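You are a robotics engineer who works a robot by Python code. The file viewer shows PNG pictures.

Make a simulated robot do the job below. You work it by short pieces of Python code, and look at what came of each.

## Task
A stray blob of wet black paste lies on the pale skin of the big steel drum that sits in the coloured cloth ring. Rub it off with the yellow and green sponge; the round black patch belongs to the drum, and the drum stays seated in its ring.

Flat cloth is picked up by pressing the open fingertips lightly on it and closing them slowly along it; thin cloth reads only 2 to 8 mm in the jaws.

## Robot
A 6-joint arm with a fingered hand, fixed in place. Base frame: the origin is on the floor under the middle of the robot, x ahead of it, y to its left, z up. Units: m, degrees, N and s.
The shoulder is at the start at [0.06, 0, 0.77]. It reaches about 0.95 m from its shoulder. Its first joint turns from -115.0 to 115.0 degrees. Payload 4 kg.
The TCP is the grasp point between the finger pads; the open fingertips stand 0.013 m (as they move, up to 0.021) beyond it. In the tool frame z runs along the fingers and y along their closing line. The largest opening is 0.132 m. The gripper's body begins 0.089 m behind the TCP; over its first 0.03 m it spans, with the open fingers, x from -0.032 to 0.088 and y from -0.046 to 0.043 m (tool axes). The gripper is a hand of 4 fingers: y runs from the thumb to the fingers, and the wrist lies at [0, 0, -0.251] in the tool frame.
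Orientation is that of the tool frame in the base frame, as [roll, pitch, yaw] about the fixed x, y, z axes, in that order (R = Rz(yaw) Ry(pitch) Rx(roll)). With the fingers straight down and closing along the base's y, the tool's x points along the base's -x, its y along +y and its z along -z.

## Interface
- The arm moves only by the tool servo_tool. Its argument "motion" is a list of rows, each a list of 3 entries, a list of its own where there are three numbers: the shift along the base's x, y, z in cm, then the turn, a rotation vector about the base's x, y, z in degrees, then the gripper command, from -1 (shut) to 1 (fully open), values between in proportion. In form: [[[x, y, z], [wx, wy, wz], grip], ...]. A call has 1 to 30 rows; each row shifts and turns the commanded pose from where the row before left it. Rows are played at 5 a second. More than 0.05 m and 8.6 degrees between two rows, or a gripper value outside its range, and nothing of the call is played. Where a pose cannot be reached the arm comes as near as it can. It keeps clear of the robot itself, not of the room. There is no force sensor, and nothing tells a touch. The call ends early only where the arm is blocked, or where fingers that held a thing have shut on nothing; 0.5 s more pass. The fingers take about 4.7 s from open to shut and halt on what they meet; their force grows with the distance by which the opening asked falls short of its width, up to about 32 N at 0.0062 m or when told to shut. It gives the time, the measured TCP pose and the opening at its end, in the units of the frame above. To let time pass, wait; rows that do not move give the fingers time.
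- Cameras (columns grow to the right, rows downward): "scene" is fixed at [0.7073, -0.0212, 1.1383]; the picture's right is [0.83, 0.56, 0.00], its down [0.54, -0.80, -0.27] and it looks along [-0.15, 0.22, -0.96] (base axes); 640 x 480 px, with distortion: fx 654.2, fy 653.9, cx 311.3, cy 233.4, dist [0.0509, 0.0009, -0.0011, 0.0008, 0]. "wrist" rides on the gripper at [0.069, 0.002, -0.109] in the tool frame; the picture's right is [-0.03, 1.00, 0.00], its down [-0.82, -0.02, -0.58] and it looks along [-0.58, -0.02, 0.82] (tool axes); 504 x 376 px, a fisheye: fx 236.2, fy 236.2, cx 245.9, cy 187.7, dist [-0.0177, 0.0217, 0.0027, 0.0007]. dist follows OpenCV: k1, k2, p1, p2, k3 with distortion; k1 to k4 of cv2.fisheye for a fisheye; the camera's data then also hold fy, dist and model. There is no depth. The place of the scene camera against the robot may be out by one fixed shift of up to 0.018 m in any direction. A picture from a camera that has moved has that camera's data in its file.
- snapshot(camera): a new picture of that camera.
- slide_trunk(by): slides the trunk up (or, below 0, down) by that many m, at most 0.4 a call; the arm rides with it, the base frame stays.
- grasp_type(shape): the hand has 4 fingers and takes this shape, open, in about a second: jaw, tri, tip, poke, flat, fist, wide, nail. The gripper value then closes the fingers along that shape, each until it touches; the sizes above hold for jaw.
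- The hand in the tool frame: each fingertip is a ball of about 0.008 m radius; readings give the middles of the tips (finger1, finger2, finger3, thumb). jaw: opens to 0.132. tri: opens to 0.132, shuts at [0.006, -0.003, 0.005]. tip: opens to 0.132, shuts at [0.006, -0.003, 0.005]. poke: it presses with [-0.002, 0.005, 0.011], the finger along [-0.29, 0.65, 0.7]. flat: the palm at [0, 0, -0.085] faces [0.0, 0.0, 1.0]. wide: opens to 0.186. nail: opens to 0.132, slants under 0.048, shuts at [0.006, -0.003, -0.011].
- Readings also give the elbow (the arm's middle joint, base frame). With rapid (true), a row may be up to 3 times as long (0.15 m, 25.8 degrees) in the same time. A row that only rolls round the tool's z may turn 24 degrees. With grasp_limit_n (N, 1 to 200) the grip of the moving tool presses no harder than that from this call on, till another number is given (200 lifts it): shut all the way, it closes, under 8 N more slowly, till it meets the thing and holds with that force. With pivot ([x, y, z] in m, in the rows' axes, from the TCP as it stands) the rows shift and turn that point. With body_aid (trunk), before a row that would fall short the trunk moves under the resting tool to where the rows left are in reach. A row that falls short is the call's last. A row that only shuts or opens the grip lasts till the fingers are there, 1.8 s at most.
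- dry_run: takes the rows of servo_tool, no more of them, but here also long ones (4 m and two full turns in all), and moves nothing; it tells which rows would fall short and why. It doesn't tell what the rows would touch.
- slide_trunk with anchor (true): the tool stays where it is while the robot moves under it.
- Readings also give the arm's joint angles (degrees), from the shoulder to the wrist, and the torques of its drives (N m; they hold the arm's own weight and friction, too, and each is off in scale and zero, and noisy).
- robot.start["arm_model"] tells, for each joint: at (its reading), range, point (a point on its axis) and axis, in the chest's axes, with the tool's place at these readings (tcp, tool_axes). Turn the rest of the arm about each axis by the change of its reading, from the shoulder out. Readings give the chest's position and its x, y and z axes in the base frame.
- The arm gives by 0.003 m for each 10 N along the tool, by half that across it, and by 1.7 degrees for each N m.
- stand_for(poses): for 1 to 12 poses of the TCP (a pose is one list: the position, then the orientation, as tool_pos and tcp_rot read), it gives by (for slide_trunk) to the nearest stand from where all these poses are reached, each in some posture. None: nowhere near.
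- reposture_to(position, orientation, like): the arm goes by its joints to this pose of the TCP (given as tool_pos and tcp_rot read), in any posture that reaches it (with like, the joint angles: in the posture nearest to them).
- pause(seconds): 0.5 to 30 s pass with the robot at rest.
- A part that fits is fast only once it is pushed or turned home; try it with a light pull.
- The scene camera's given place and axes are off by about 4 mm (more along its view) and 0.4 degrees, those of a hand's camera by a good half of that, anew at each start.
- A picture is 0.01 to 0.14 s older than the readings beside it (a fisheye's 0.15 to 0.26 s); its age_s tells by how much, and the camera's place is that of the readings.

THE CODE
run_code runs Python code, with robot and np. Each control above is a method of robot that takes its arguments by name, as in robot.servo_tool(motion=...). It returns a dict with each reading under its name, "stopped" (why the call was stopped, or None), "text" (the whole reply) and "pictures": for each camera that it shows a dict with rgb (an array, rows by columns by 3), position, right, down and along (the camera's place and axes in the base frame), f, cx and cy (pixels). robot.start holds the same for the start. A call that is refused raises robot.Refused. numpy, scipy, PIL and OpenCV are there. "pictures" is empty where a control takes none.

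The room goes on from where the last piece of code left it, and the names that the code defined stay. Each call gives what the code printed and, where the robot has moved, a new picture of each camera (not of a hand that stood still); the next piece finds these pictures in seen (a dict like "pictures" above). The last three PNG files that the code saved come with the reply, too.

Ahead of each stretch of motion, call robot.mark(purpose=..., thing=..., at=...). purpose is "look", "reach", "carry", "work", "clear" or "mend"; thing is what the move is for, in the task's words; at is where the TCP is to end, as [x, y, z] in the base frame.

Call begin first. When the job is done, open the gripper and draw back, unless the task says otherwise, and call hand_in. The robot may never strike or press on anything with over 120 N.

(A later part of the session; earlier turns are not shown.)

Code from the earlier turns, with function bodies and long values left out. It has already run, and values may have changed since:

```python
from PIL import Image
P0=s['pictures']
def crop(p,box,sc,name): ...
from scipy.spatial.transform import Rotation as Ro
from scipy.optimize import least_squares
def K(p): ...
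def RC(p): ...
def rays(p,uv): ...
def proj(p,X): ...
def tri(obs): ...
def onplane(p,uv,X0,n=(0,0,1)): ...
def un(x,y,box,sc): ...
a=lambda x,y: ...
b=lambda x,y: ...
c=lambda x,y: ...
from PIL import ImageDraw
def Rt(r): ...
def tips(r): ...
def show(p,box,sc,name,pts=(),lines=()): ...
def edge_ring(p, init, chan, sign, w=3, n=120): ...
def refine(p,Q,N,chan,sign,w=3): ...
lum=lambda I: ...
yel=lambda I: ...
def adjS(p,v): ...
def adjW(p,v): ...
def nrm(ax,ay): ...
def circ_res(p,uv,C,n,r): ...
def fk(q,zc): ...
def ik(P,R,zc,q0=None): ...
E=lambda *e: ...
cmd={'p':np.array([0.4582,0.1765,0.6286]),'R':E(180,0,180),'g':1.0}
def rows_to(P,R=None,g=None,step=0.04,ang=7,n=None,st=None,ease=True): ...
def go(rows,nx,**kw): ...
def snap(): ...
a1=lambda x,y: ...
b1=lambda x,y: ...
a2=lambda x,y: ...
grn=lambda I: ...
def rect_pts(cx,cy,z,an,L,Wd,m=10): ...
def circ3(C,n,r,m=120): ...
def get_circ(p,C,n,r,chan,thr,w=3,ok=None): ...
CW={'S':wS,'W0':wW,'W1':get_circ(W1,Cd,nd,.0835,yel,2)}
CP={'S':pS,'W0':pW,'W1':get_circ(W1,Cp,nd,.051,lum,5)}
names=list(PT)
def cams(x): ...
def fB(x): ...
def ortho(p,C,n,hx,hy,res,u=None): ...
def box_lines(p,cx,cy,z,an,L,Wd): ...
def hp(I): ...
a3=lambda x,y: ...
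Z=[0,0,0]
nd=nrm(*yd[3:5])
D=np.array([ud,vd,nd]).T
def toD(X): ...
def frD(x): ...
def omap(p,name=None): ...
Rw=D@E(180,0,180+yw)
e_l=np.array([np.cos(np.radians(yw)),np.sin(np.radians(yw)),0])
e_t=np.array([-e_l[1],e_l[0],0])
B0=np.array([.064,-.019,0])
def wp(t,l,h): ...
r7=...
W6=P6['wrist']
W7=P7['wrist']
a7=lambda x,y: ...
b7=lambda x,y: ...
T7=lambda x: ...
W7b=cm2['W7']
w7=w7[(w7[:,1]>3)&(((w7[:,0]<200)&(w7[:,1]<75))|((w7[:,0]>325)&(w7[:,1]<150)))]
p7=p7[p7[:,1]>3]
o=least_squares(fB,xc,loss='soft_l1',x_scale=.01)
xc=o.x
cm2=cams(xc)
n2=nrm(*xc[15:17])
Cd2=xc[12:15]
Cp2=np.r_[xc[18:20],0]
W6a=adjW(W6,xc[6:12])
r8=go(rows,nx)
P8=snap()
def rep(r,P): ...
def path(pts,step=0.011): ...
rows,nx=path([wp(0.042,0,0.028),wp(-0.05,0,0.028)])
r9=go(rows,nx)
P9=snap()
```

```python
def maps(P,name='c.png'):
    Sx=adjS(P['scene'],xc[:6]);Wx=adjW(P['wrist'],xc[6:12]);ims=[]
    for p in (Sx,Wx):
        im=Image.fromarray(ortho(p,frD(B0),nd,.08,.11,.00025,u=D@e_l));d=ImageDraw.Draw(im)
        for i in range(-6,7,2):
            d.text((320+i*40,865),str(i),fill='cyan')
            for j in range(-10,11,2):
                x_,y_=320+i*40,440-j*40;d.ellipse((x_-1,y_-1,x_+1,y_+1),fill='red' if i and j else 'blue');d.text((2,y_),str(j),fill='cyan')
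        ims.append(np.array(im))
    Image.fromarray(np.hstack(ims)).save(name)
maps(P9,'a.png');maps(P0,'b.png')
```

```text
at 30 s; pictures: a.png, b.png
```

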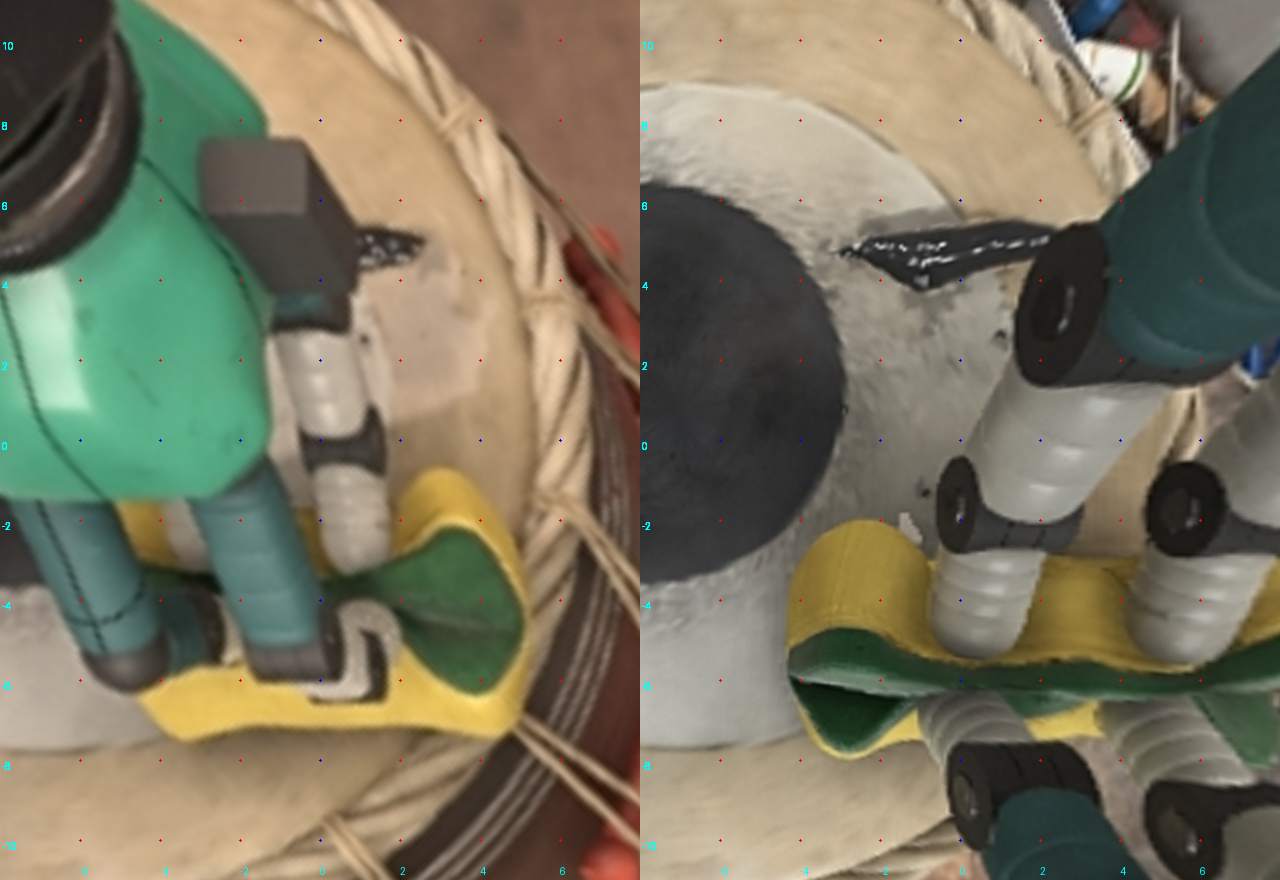

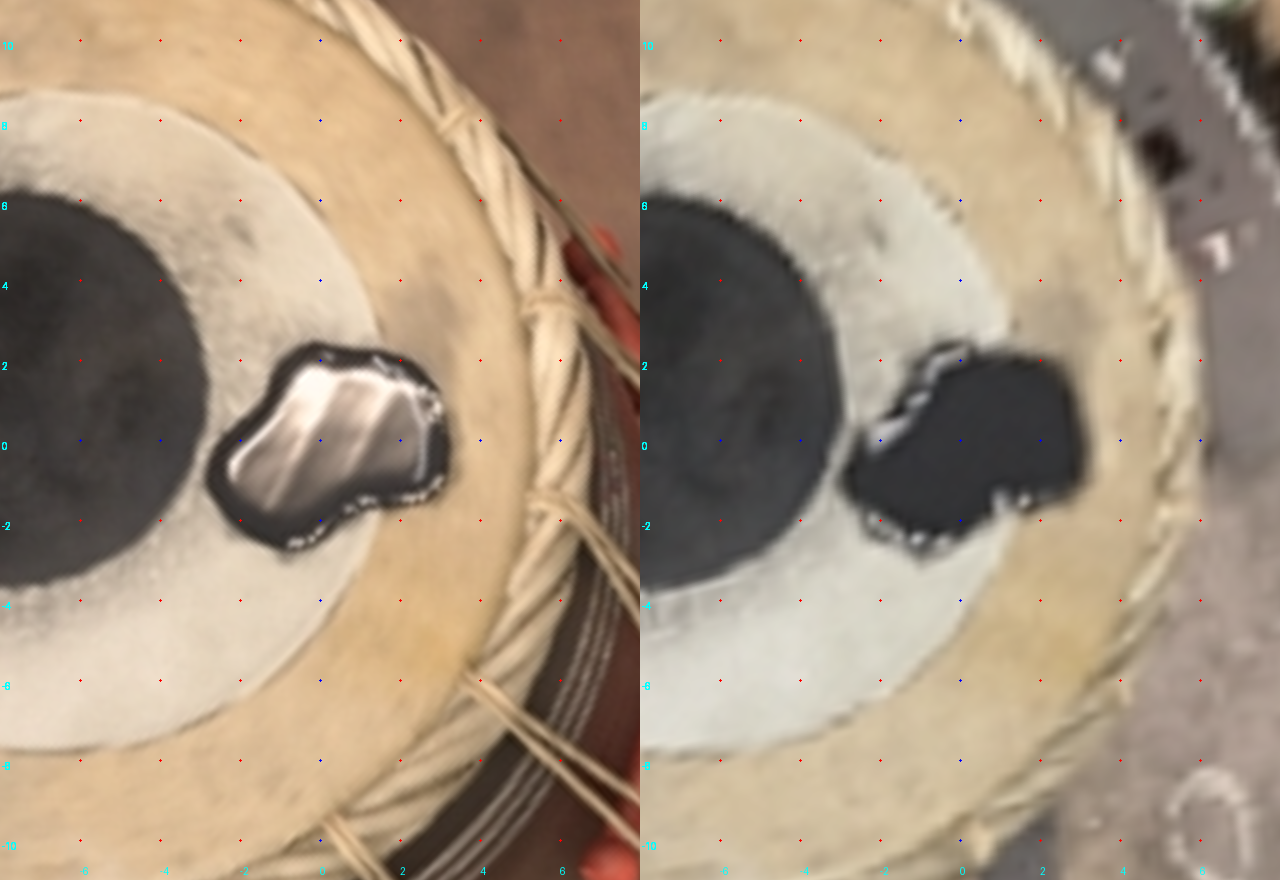

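```python
def poly(pts):
    R=[];p=cmd['p']
    for q in pts:R.append([((q-p)*100).tolist(),[0,0,0],cmd['g']]);p=q
    return R,{'p':p}
robot.mark(purpose='work',thing='rest of the black paste on the drum skin, with the sponge',at=wp(-0.052,-0.002,0.0275).tolist())
pts=[wp(-0.047,0,.038),wp(-.025,0,.048),wp(.008,-.001,.051),wp(.042,-.002,.050),wp(.061,-.003,.043),wp(.064,-.003,.033),wp(.064,-.003,.0275)]
ts=np.r_[np.linspace(.064,.028,10)[1:],np.linspace(.028,-.052,15)[1:]]
pts+=[wp(t,-.002,.0275) for t in ts];rows,nx=poly(pts);print(len(rows))
r10=go(rows,nx);P10=snap();rep(r10,P10);maps(P10)
```

```text
30
t: 36.3
tool_pos: [0.6509, 0.2365, 0.4235]
tcp_rot: [-175.0, 10.2, 168.0]
opening: 0.025
shape: jaw
fingertips: [[0.0175, -0.0102, -0.0004], [-0.0178, -0.012, -0.001], [-0.0179, -0.0309, 0.0048], [0.019, -0.0281, 0.0043]]
joint angles: [-25.8, 59.4, 0.0, 68.7, -13.8, 47.8, -42.9]
joint torques: [2.52, -18.3, 0.27, -2.06, -0.37, 0.49, 0.08]
elbow: [0.3786, 0.1527, 0.826]
joints allow a turn about the tool's z of: [210.0, -130.0]
trunk travel left (down, up): [-0.367, 0.623]
chest position: [0.0005, -0.0012, 0.6588]
chest axes: [[1.0, 0.0, 0.0007], [0.0, 1.0, 0.0001], [-0.0007, -0.0001, 1.0]]
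err [0.0017 0.0032 0.006 ] h 0.0335
at 37 s; pictures: scene, wrist, a.png, b.png, c.png
```

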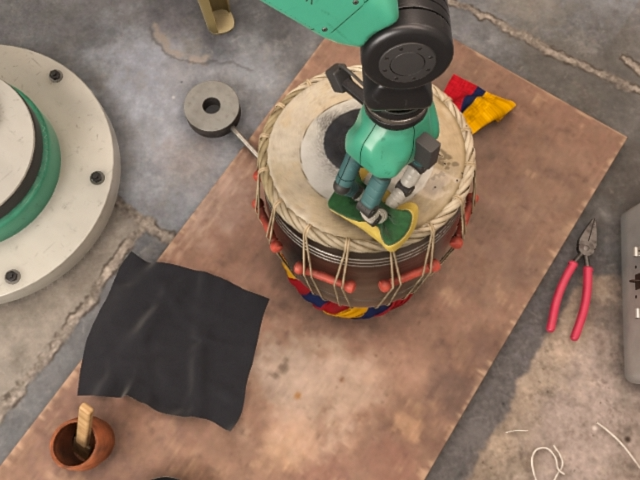

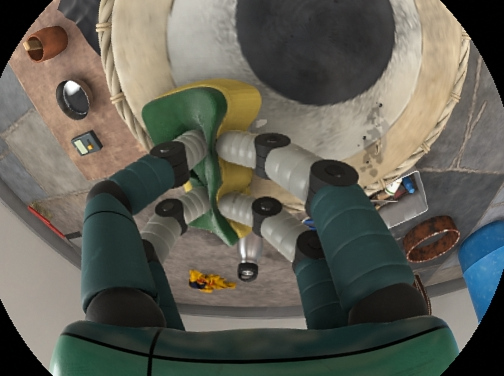

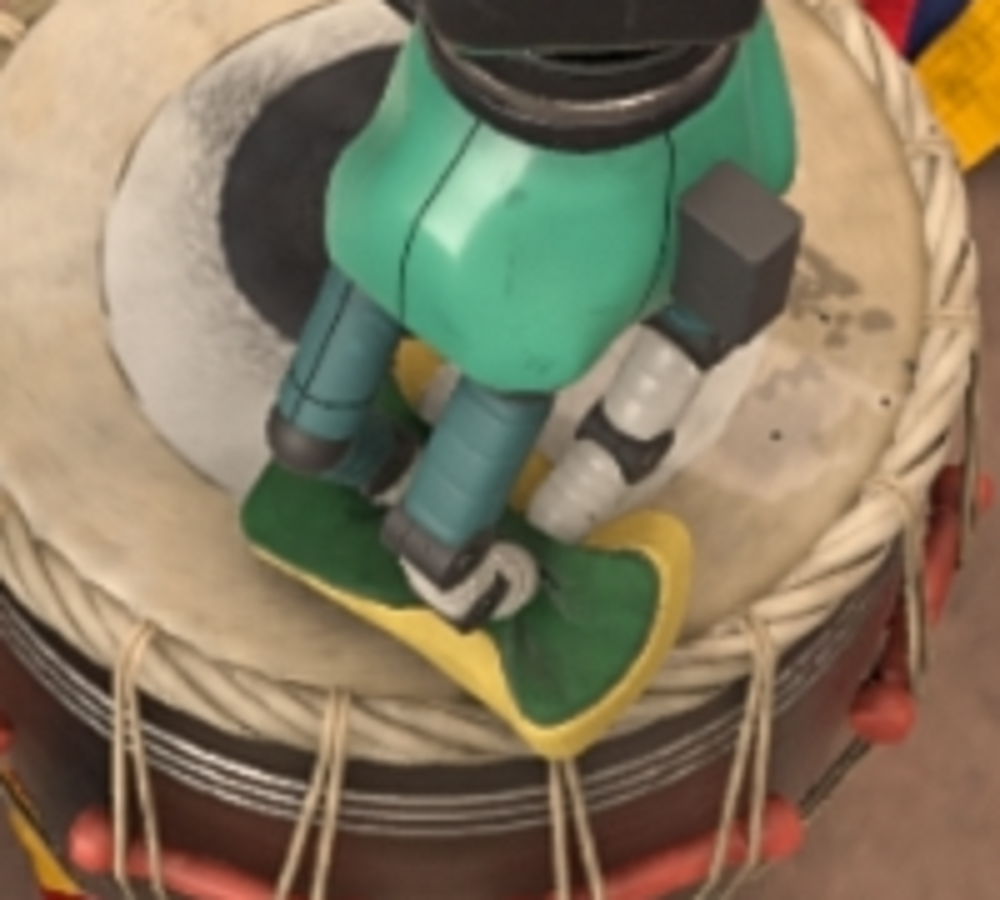

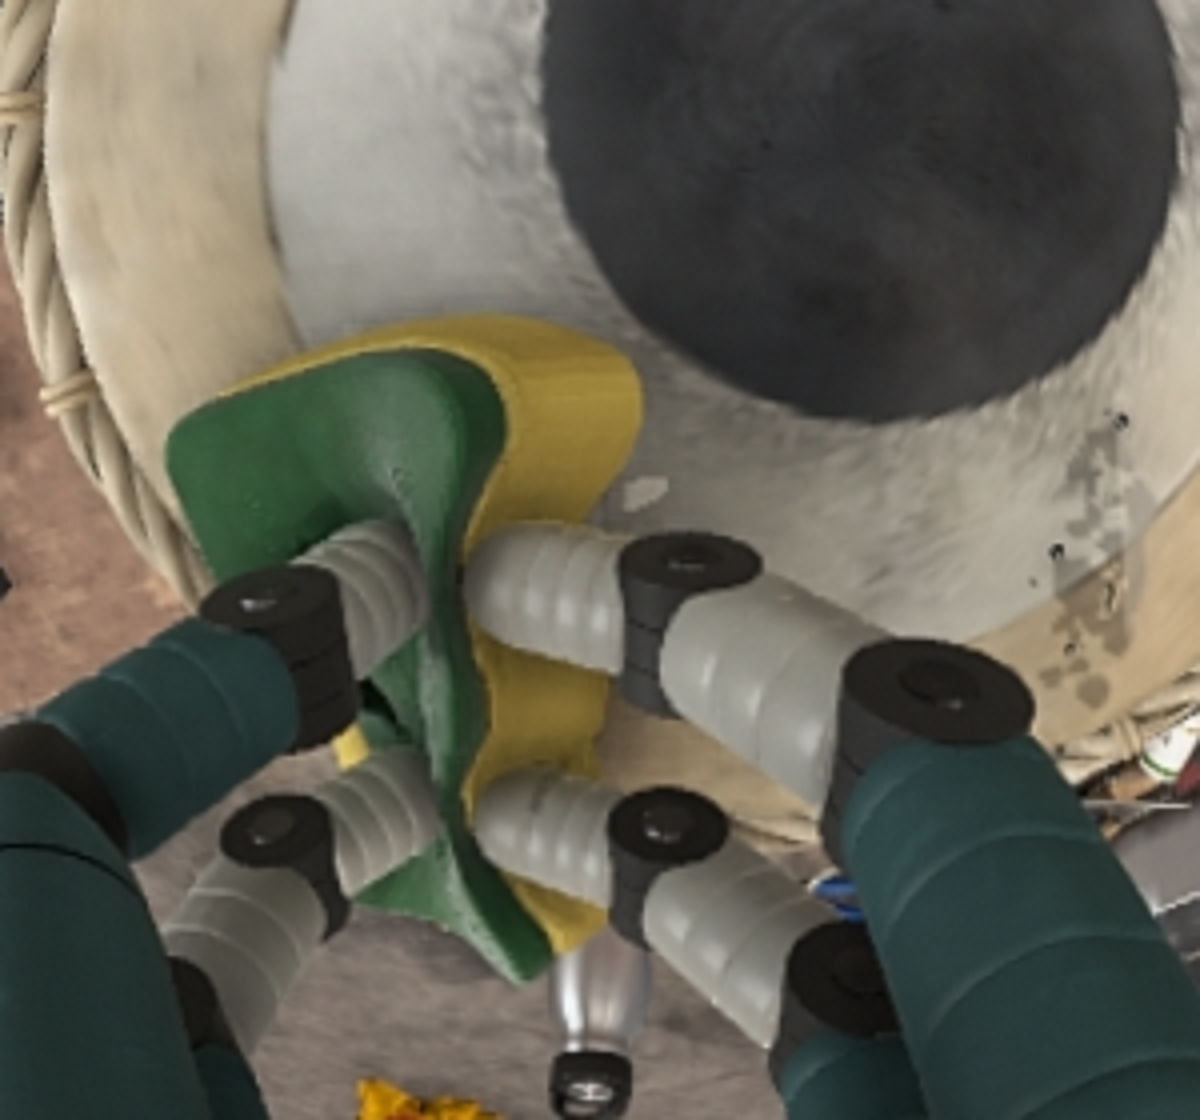

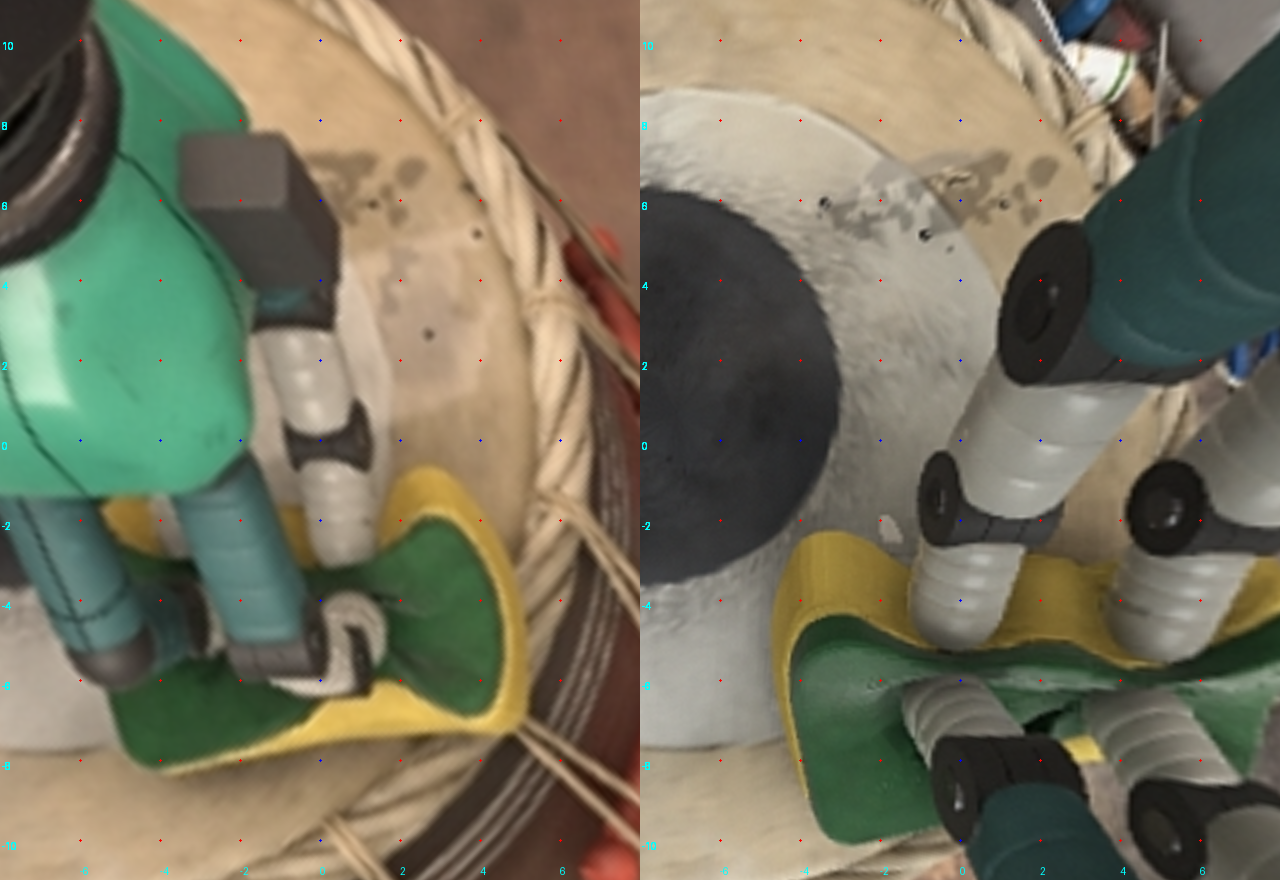

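```python
lf=lambda t:float(np.interp(t,[-.06,.05,.095],[0,0.001,-.013]))
robot.mark(purpose='work',thing='smear of black paste on the drum skin, with the sponge',at=wp(0.092,lf(.092),0.030).tolist())
ts=np.r_[-.049,np.linspace(-.049,.04,11)[1:],np.linspace(.04,.092,9)[1:]]
rows,nx=poly([wp(t,lf(t),.030) for t in ts]);print(len(rows))
r11=go(rows,nx);P11=snap();rep(r11,P11);maps(P11)
```

```text
19
t: 40.3
tool_pos: [0.673, 0.3543, 0.4117]
tcp_rot: [-174.8, 9.9, 168.0]
opening: 0.0252
shape: jaw
fingertips: [[0.0175, -0.0102, -0.0004], [-0.0181, -0.0116, 0.0007], [-0.0179, -0.0309, 0.0048], [0.019, -0.0281, 0.0043]]
joint angles: [-33.8, 81.9, 0.0, 18.8, -11.2, 76.4, -41.4]
joint torques: [-1.47, -23.07, 0.27, -5.41, 0.52, -0.36, 0.11]
elbow: [0.3864, 0.2187, 0.6765]
out of reach, approached as far as the arm can: row 17 (row 17: the arm is stretched; short by 0.006 m and 0.0 degrees)
joints allow a turn about the tool's z of: [210.0, -130.0]
trunk travel left (down, up): [-0.367, 0.623]
chest position: [0.0007, -0.0013, 0.6588]
chest axes: [[1.0, 0.0, 0.0004], [0.0, 1.0, 0.0002], [-0.0004, -0.0002, 1.0]]
err [ 0.0017 -0.021   0.0028] h 0.0328
at 41 s; pictures: scene, wrist, a.png, b.png, c.png
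```

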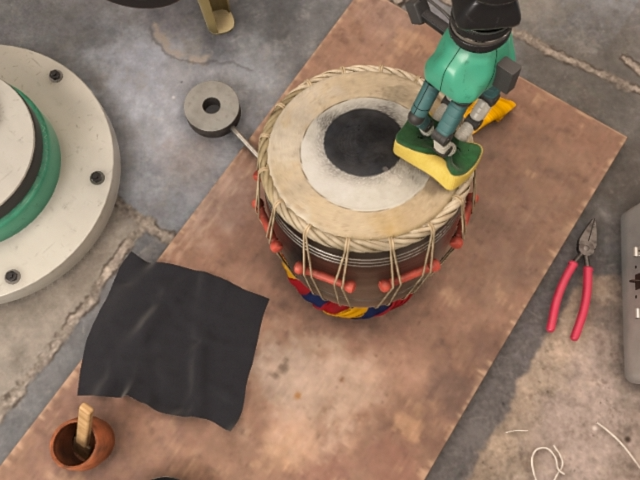

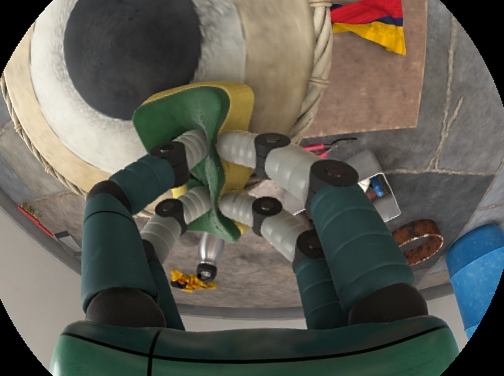

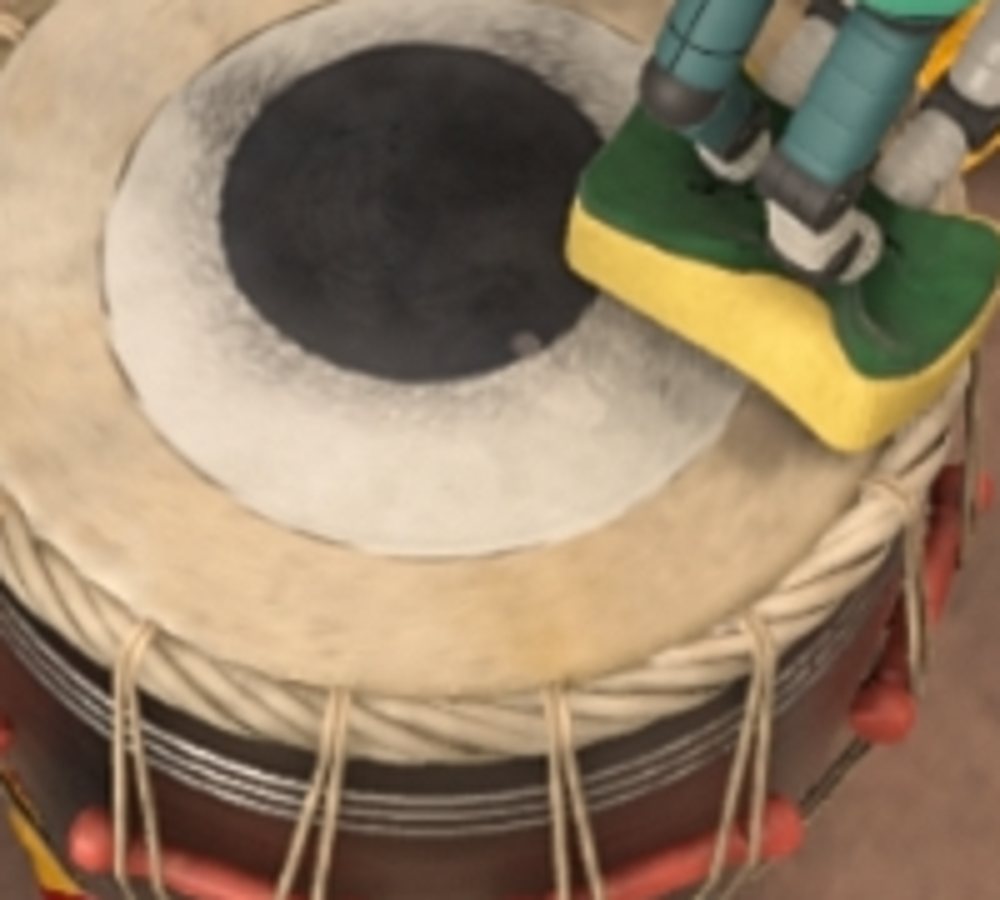

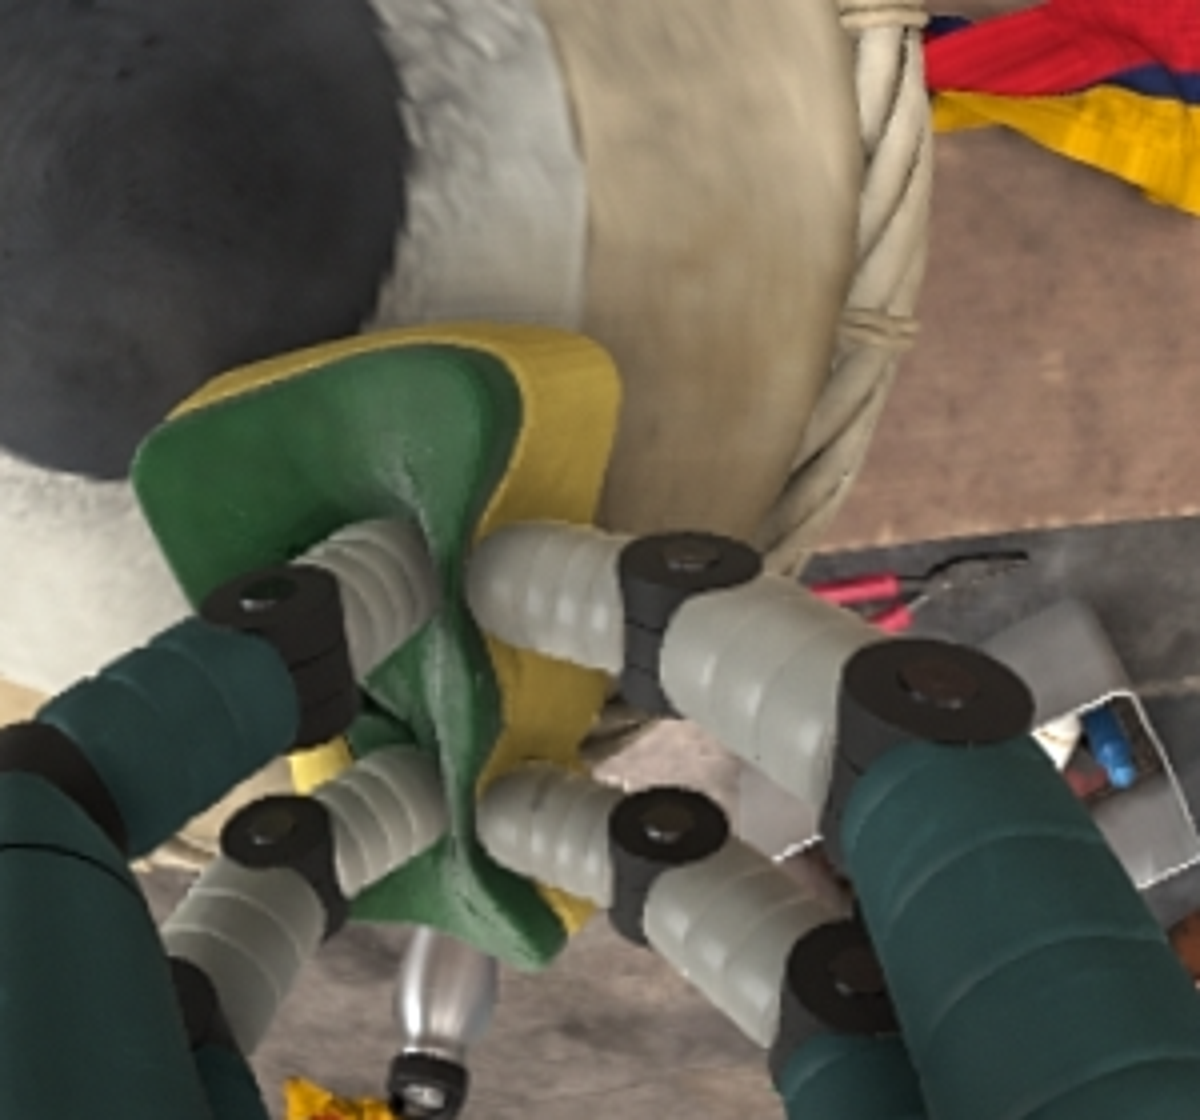

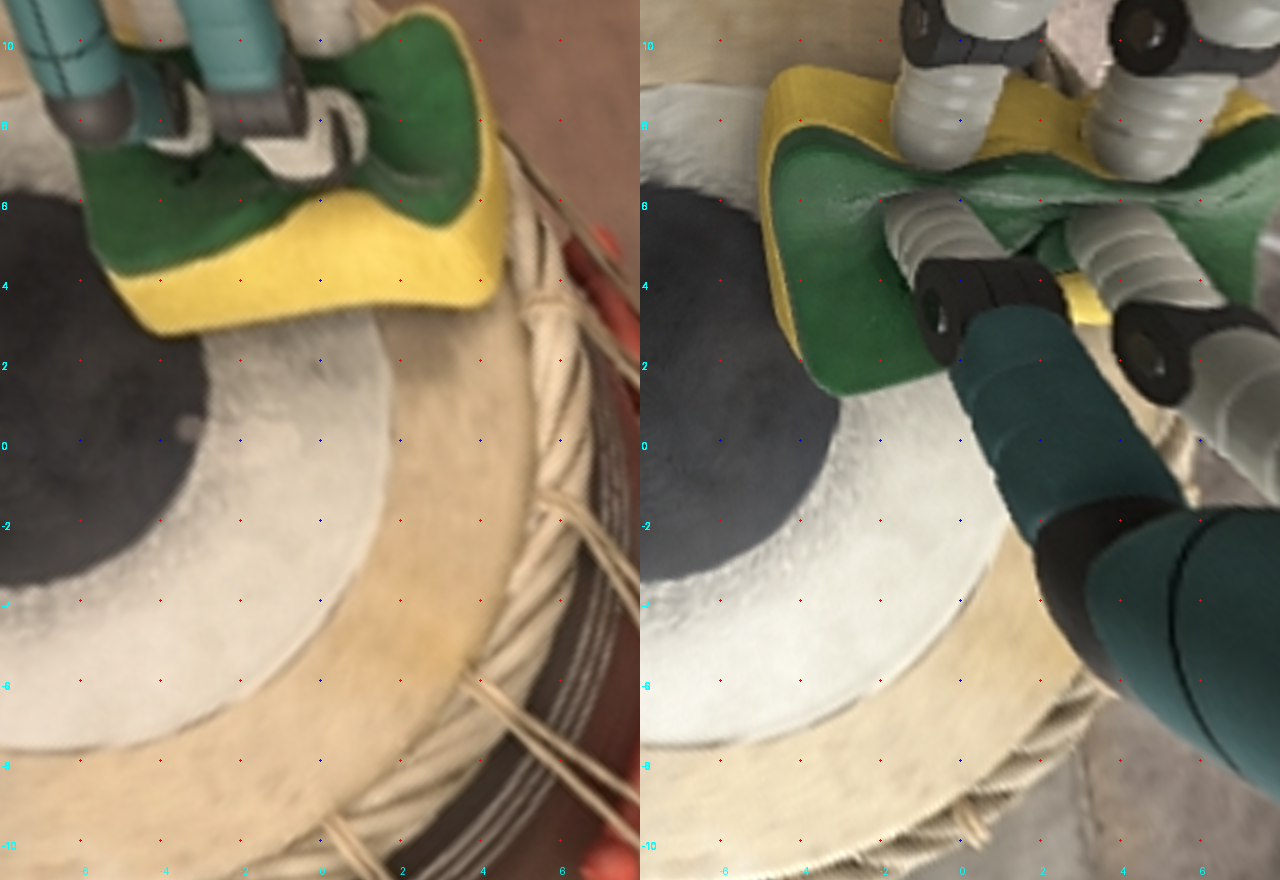

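```python
d=robot.dry_run(motion=[[(-D@e_t*2).tolist(),Z,-1.0]]);print(d['text'],[k for k in d])
import re,json
def cmd_from_dry(d,r,shift):
    ft=np.array(json.loads(re.search(r'\[\[.*\]\]',d['text']).group(0)))
    return (ft-np.array(r['fingertips'])@cmd['R'].T).mean(0)-shift
pc=cmd_from_dry(d,r11,-D@e_t*.02)
def tlh(p):x=toD(p)-B0;return np.array([x@e_t-.02,x@e_l,x[2]])
print(pc,tlh(pc),tlh(r11['tool_pos']),ts[16],lf(ts[16]))
```

```text
every row is in reach
fingertips at the last pose, as now bent (base frame): [[0.649, 0.33, 0.409], [0.683, 0.322, 0.415], [0.68, 0.302, 0.412], [0.645, 0.312, 0.406]] ['stopped', 'text', 'every row is in reach', 'fingertips at the last pose, as now bent (base frame)', 'pictures']
[0.673  0.3558 0.4094] [ 0.0735 -0.0068  0.0307] [ 0.0719 -0.0061  0.0328] 0.079 -0.008022222222222222
at 42 s; pictures: scene, wrist
```

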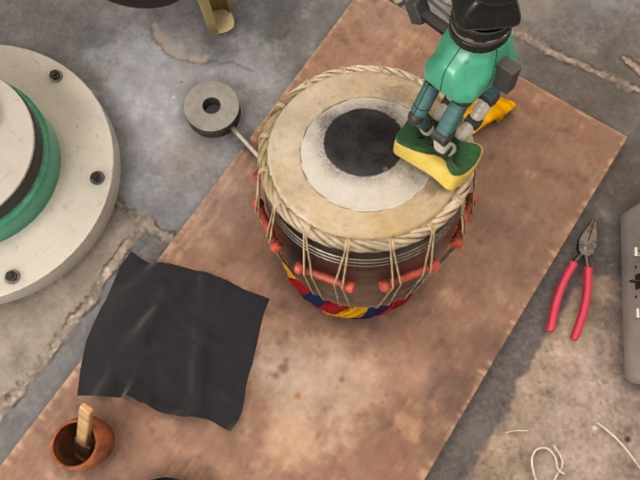

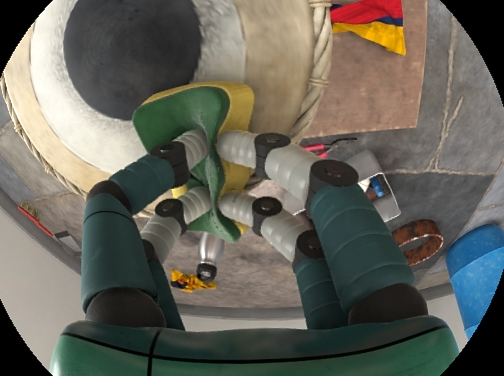

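```python
cmd['p']=pc
pts=[wp(.076,-.013,.030),wp(.079,-.020,.0295),wp(.075,-.019,.0295),wp(.069,-.013,.0295),wp(.063,-.006,.0295),wp(.056,-.001,.0295)]
pts+=[wp(t,.001,.030) for t in np.r_[np.linspace(.056,-.036,12)[1:],-.04]]
rows,nx=poly(pts);dr=robot.dry_run(motion=rows)['text'];print(dr)
if 'every row is in reach' in dr:
    robot.mark(purpose='work',thing='smear of black paste on the drum skin, with the sponge',at=pts[-1].tolist())
    r12=go(rows,nx);P12=snap();rep(r12,P12);maps(P12)
```

```text
every row is in reach
fingertips at the last pose, as now bent (base frame): [[0.635, 0.238, 0.417], [0.67, 0.229, 0.423], [0.666, 0.209, 0.42], [0.632, 0.22, 0.415]]
t: 45.4
tool_pos: [0.6551, 0.2456, 0.4231]
tcp_rot: [-175.0, 10.1, 168.0]
opening: 0.0247
shape: jaw
fingertips: [[0.0179, -0.0089, -0.0003], [-0.0181, -0.0116, 0.0007], [-0.0181, -0.0304, 0.0046], [0.019, -0.0281, 0.0043]]
joint angles: [-26.4, 60.7, 0.0, 65.7, -13.4, 49.6, -42.8]
joint torques: [1.92, -19.54, 0.31, -2.69, -0.33, 0.38, 0.03]
elbow: [0.3819, 0.1581, 0.8154]
joints allow a turn about the tool's z of: [210.0, -130.0]
trunk travel left (down, up): [-0.367, 0.623]
chest position: [0.0006, -0.0013, 0.6588]
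chest axes: [[1.0, 0.0, 0.0006], [0.0, 1.0, 0.0001], [-0.0006, -0.0001, 1.0]]
err [0.0003 0.0013 0.0036] h 0.0336
at 45 s; pictures: scene, wrist, a.png, b.png, c.png
```

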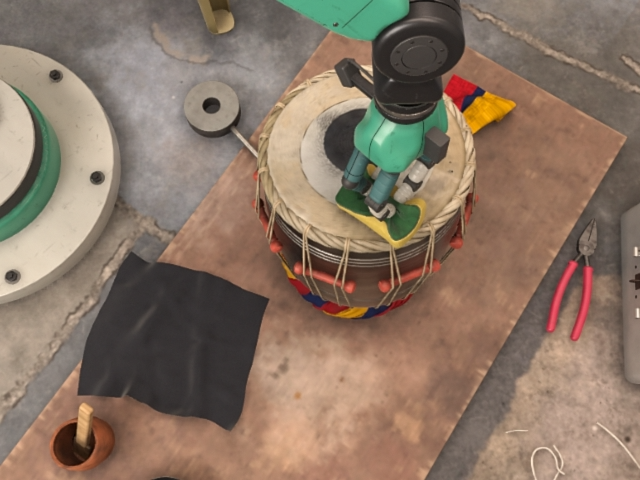

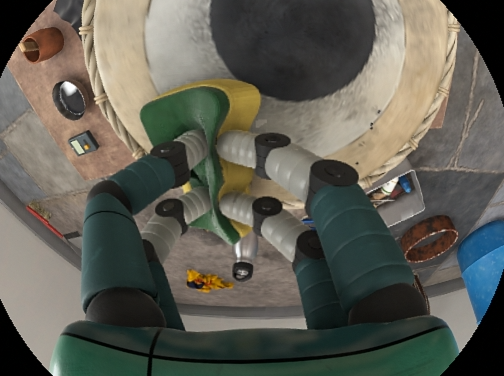

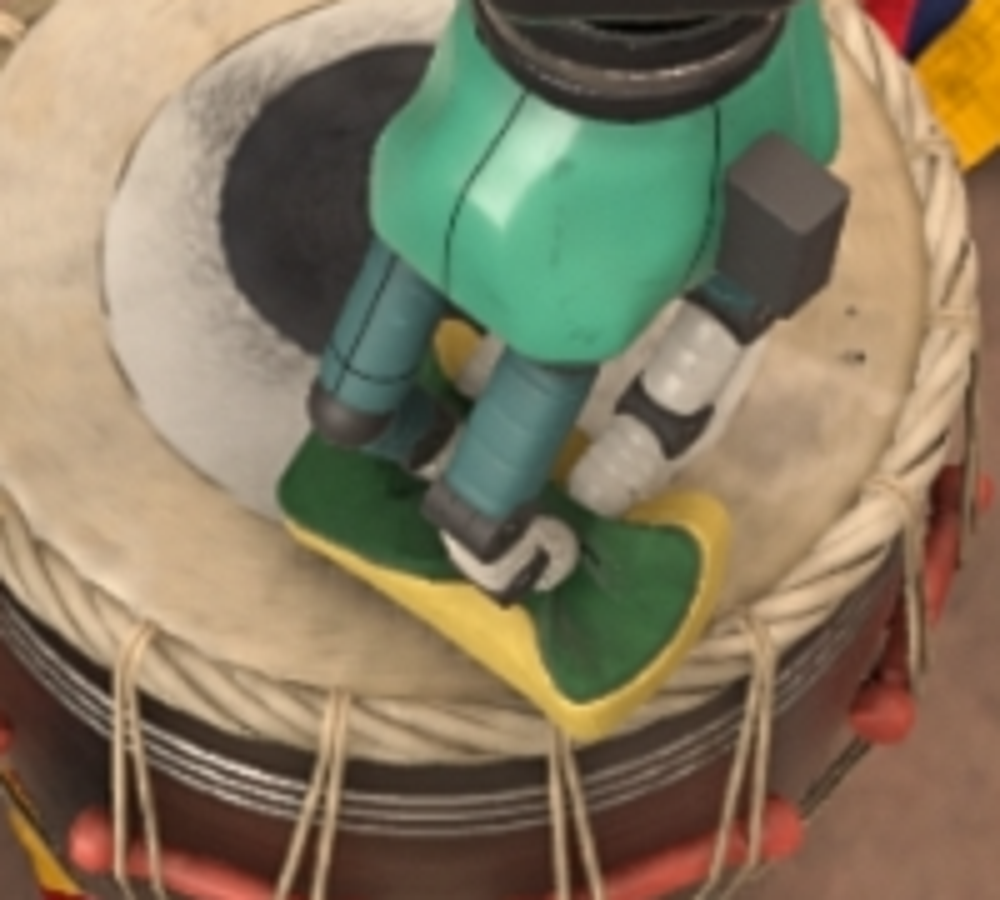

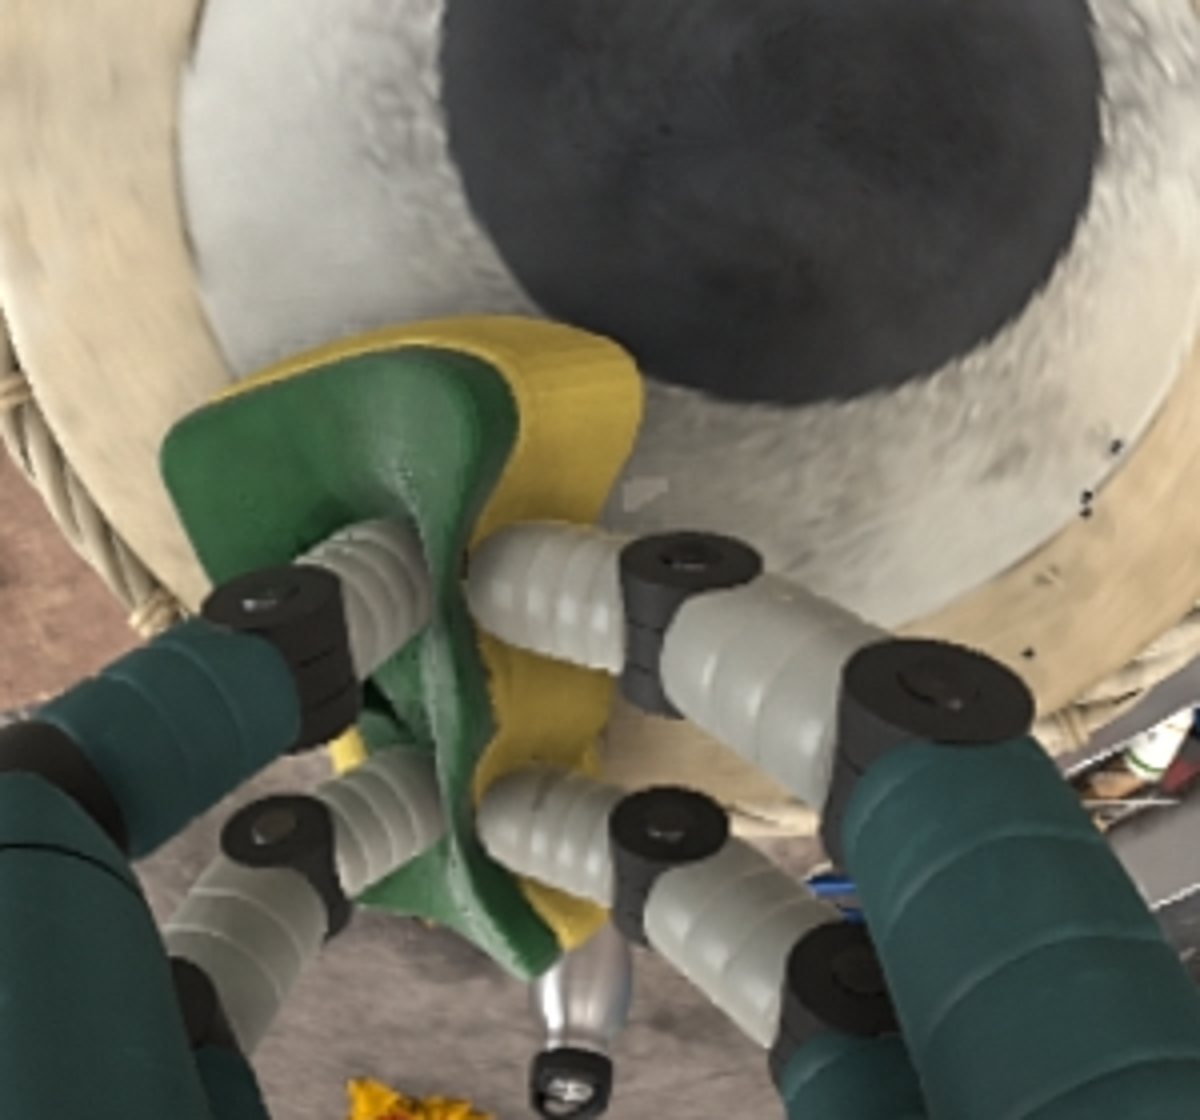

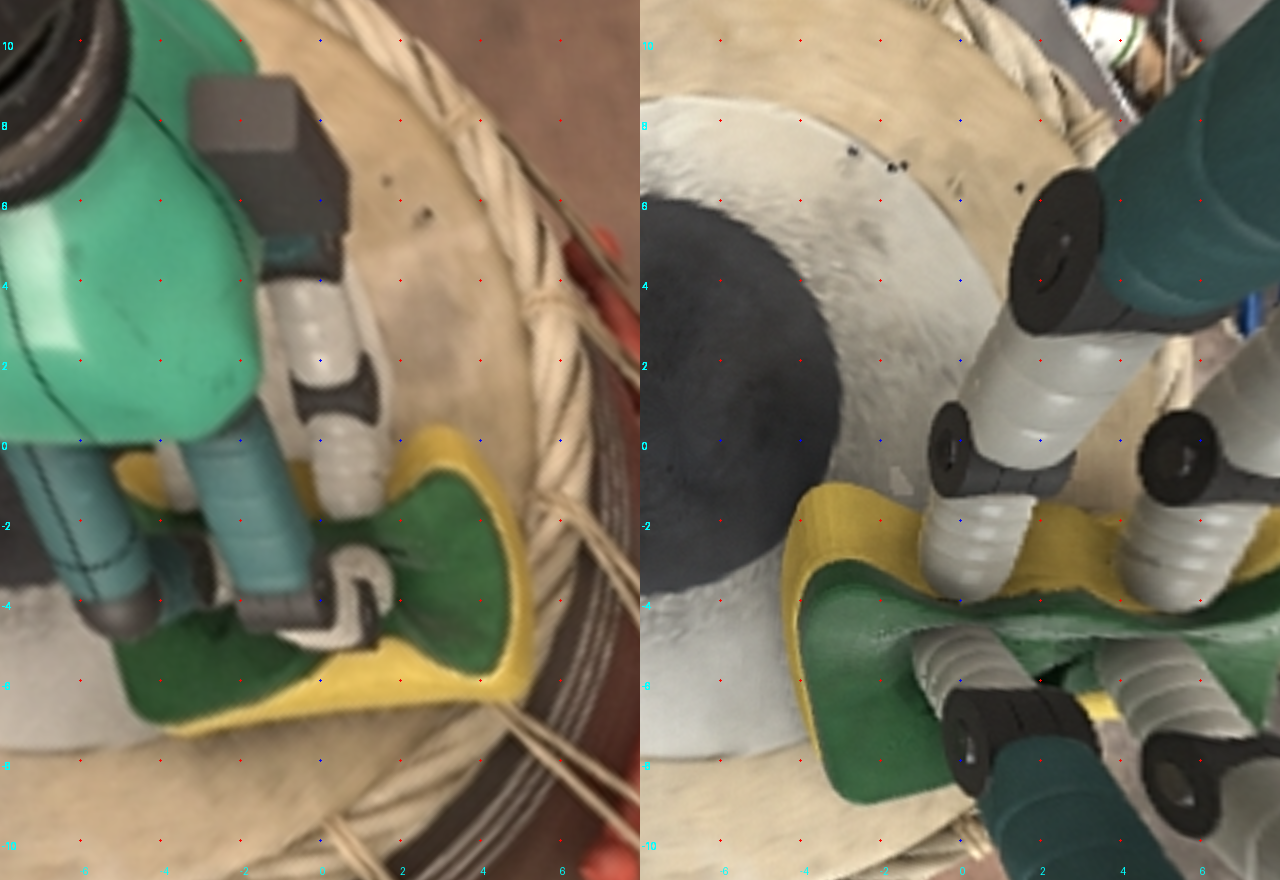

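```python
def wpose(t,l,h,lean):
    L=Ro.from_rotvec(D@e_l*np.radians(lean)).as_matrix()
    return frD(B0+e_t*t+e_l*l+[0,0,h-.02])+L@(D@(e_t*.02+[0,0,.02])),L@Rw
def posepath(ps,g=None):
    R=[];p,r=cmd['p'],cmd['R']
    for i,(q,m) in enumerate(ps):
        R.append([((q-p)*100).tolist(),Ro.from_matrix(m@r.T).as_rotvec(degrees=True).tolist(),cmd['g'] if g is None else float(g[i])]);p,r=q,m
    return R,{'p':p,'R':r,'g':R[-1][2]}
W_=[(-.036,0,.042,.5),(-.012,-.002,.052,2),(.025,-.005,.054,4),(.062,-.008,.052,5.5),(.084,-.010,.044,6),(.089,-.010,.035,6),(.088,-.010,.030,6)]
for t in np.linspace(.088,.04,11)[1:]:W_.append((t,float(np.interp(t,[.06,.088],[0,-.010])),.0298,float(np.interp(t,[0,.088],[0,6]))))
for t in np.linspace(.04,-.016,8)[1:]:W_.append((t,0,.030,float(np.interp(t,[0,.088],[0,6]))))
W_+=[(-.026,0,.034,0),(-.038,0,.043,0),(-.052,0,.055,0),(-.062,0,.064,0)]
ps=[wpose(*w) for w in W_];rows,nx=posepath(ps);dr=robot.dry_run(motion=rows)['text'];print(len(rows),dr)
print([ik(p,m,.6588)[0][3] for p,m in ps[3:14]])
if 'every row is in reach' in dr:
    robot.mark(purpose='work',thing='last specks of black paste on the drum skin, with the sponge',at=ps[-1][0].tolist())
    r13=go(rows,nx);P13=snap();rep(r13,P13);maps(P13)
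```

```text
28 every row is in reach
fingertips at the last pose, as now bent (base frame): [[0.625, 0.221, 0.452], [0.659, 0.212, 0.459], [0.656, 0.193, 0.455], [0.621, 0.202, 0.45]]
[np.float64(46.2), np.float64(37.7), np.float64(34.4), np.float64(34.8), np.float64(35.8), np.float64(36.7), np.float64(37.6), np.float64(38.4), np.float64(39.2), np.float64(40.1), np.float64(41.6)]
t: 51.8
tool_pos: [0.6435, 0.2262, 0.4541]
tcp_rot: [-175.1, 9.5, 167.7]
opening: 0.0241
shape: jaw
fingertips: [[0.0178, -0.0095, 0.0004], [-0.0172, -0.0107, 0.0002], [-0.0189, -0.029, 0.0042], [0.019, -0.0281, 0.0043]]
joint angles: [-25.1, 55.2, 0.0, 71.4, -12.8, 49.5, -44.3]
joint torques: [0.11, -23.09, 0.25, -5.16, 0.02, 0.04, 0.0]
elbow: [0.3697, 0.1464, 0.8512]
joints allow a turn about the tool's z of: [210.0, -120.0]
trunk travel left (down, up): [-0.367, 0.623]
chest position: [0.0009, -0.0012, 0.6588]
chest axes: [[1.0, 0.0, 0.0], [0.0, 1.0, 0.0], [0.0, 0.0, 1.0]]
err [-0.001  -0.0005 -0.0006] h 0.0634
at 52 s; pictures: scene, wrist, a.png, b.png, c.png
```

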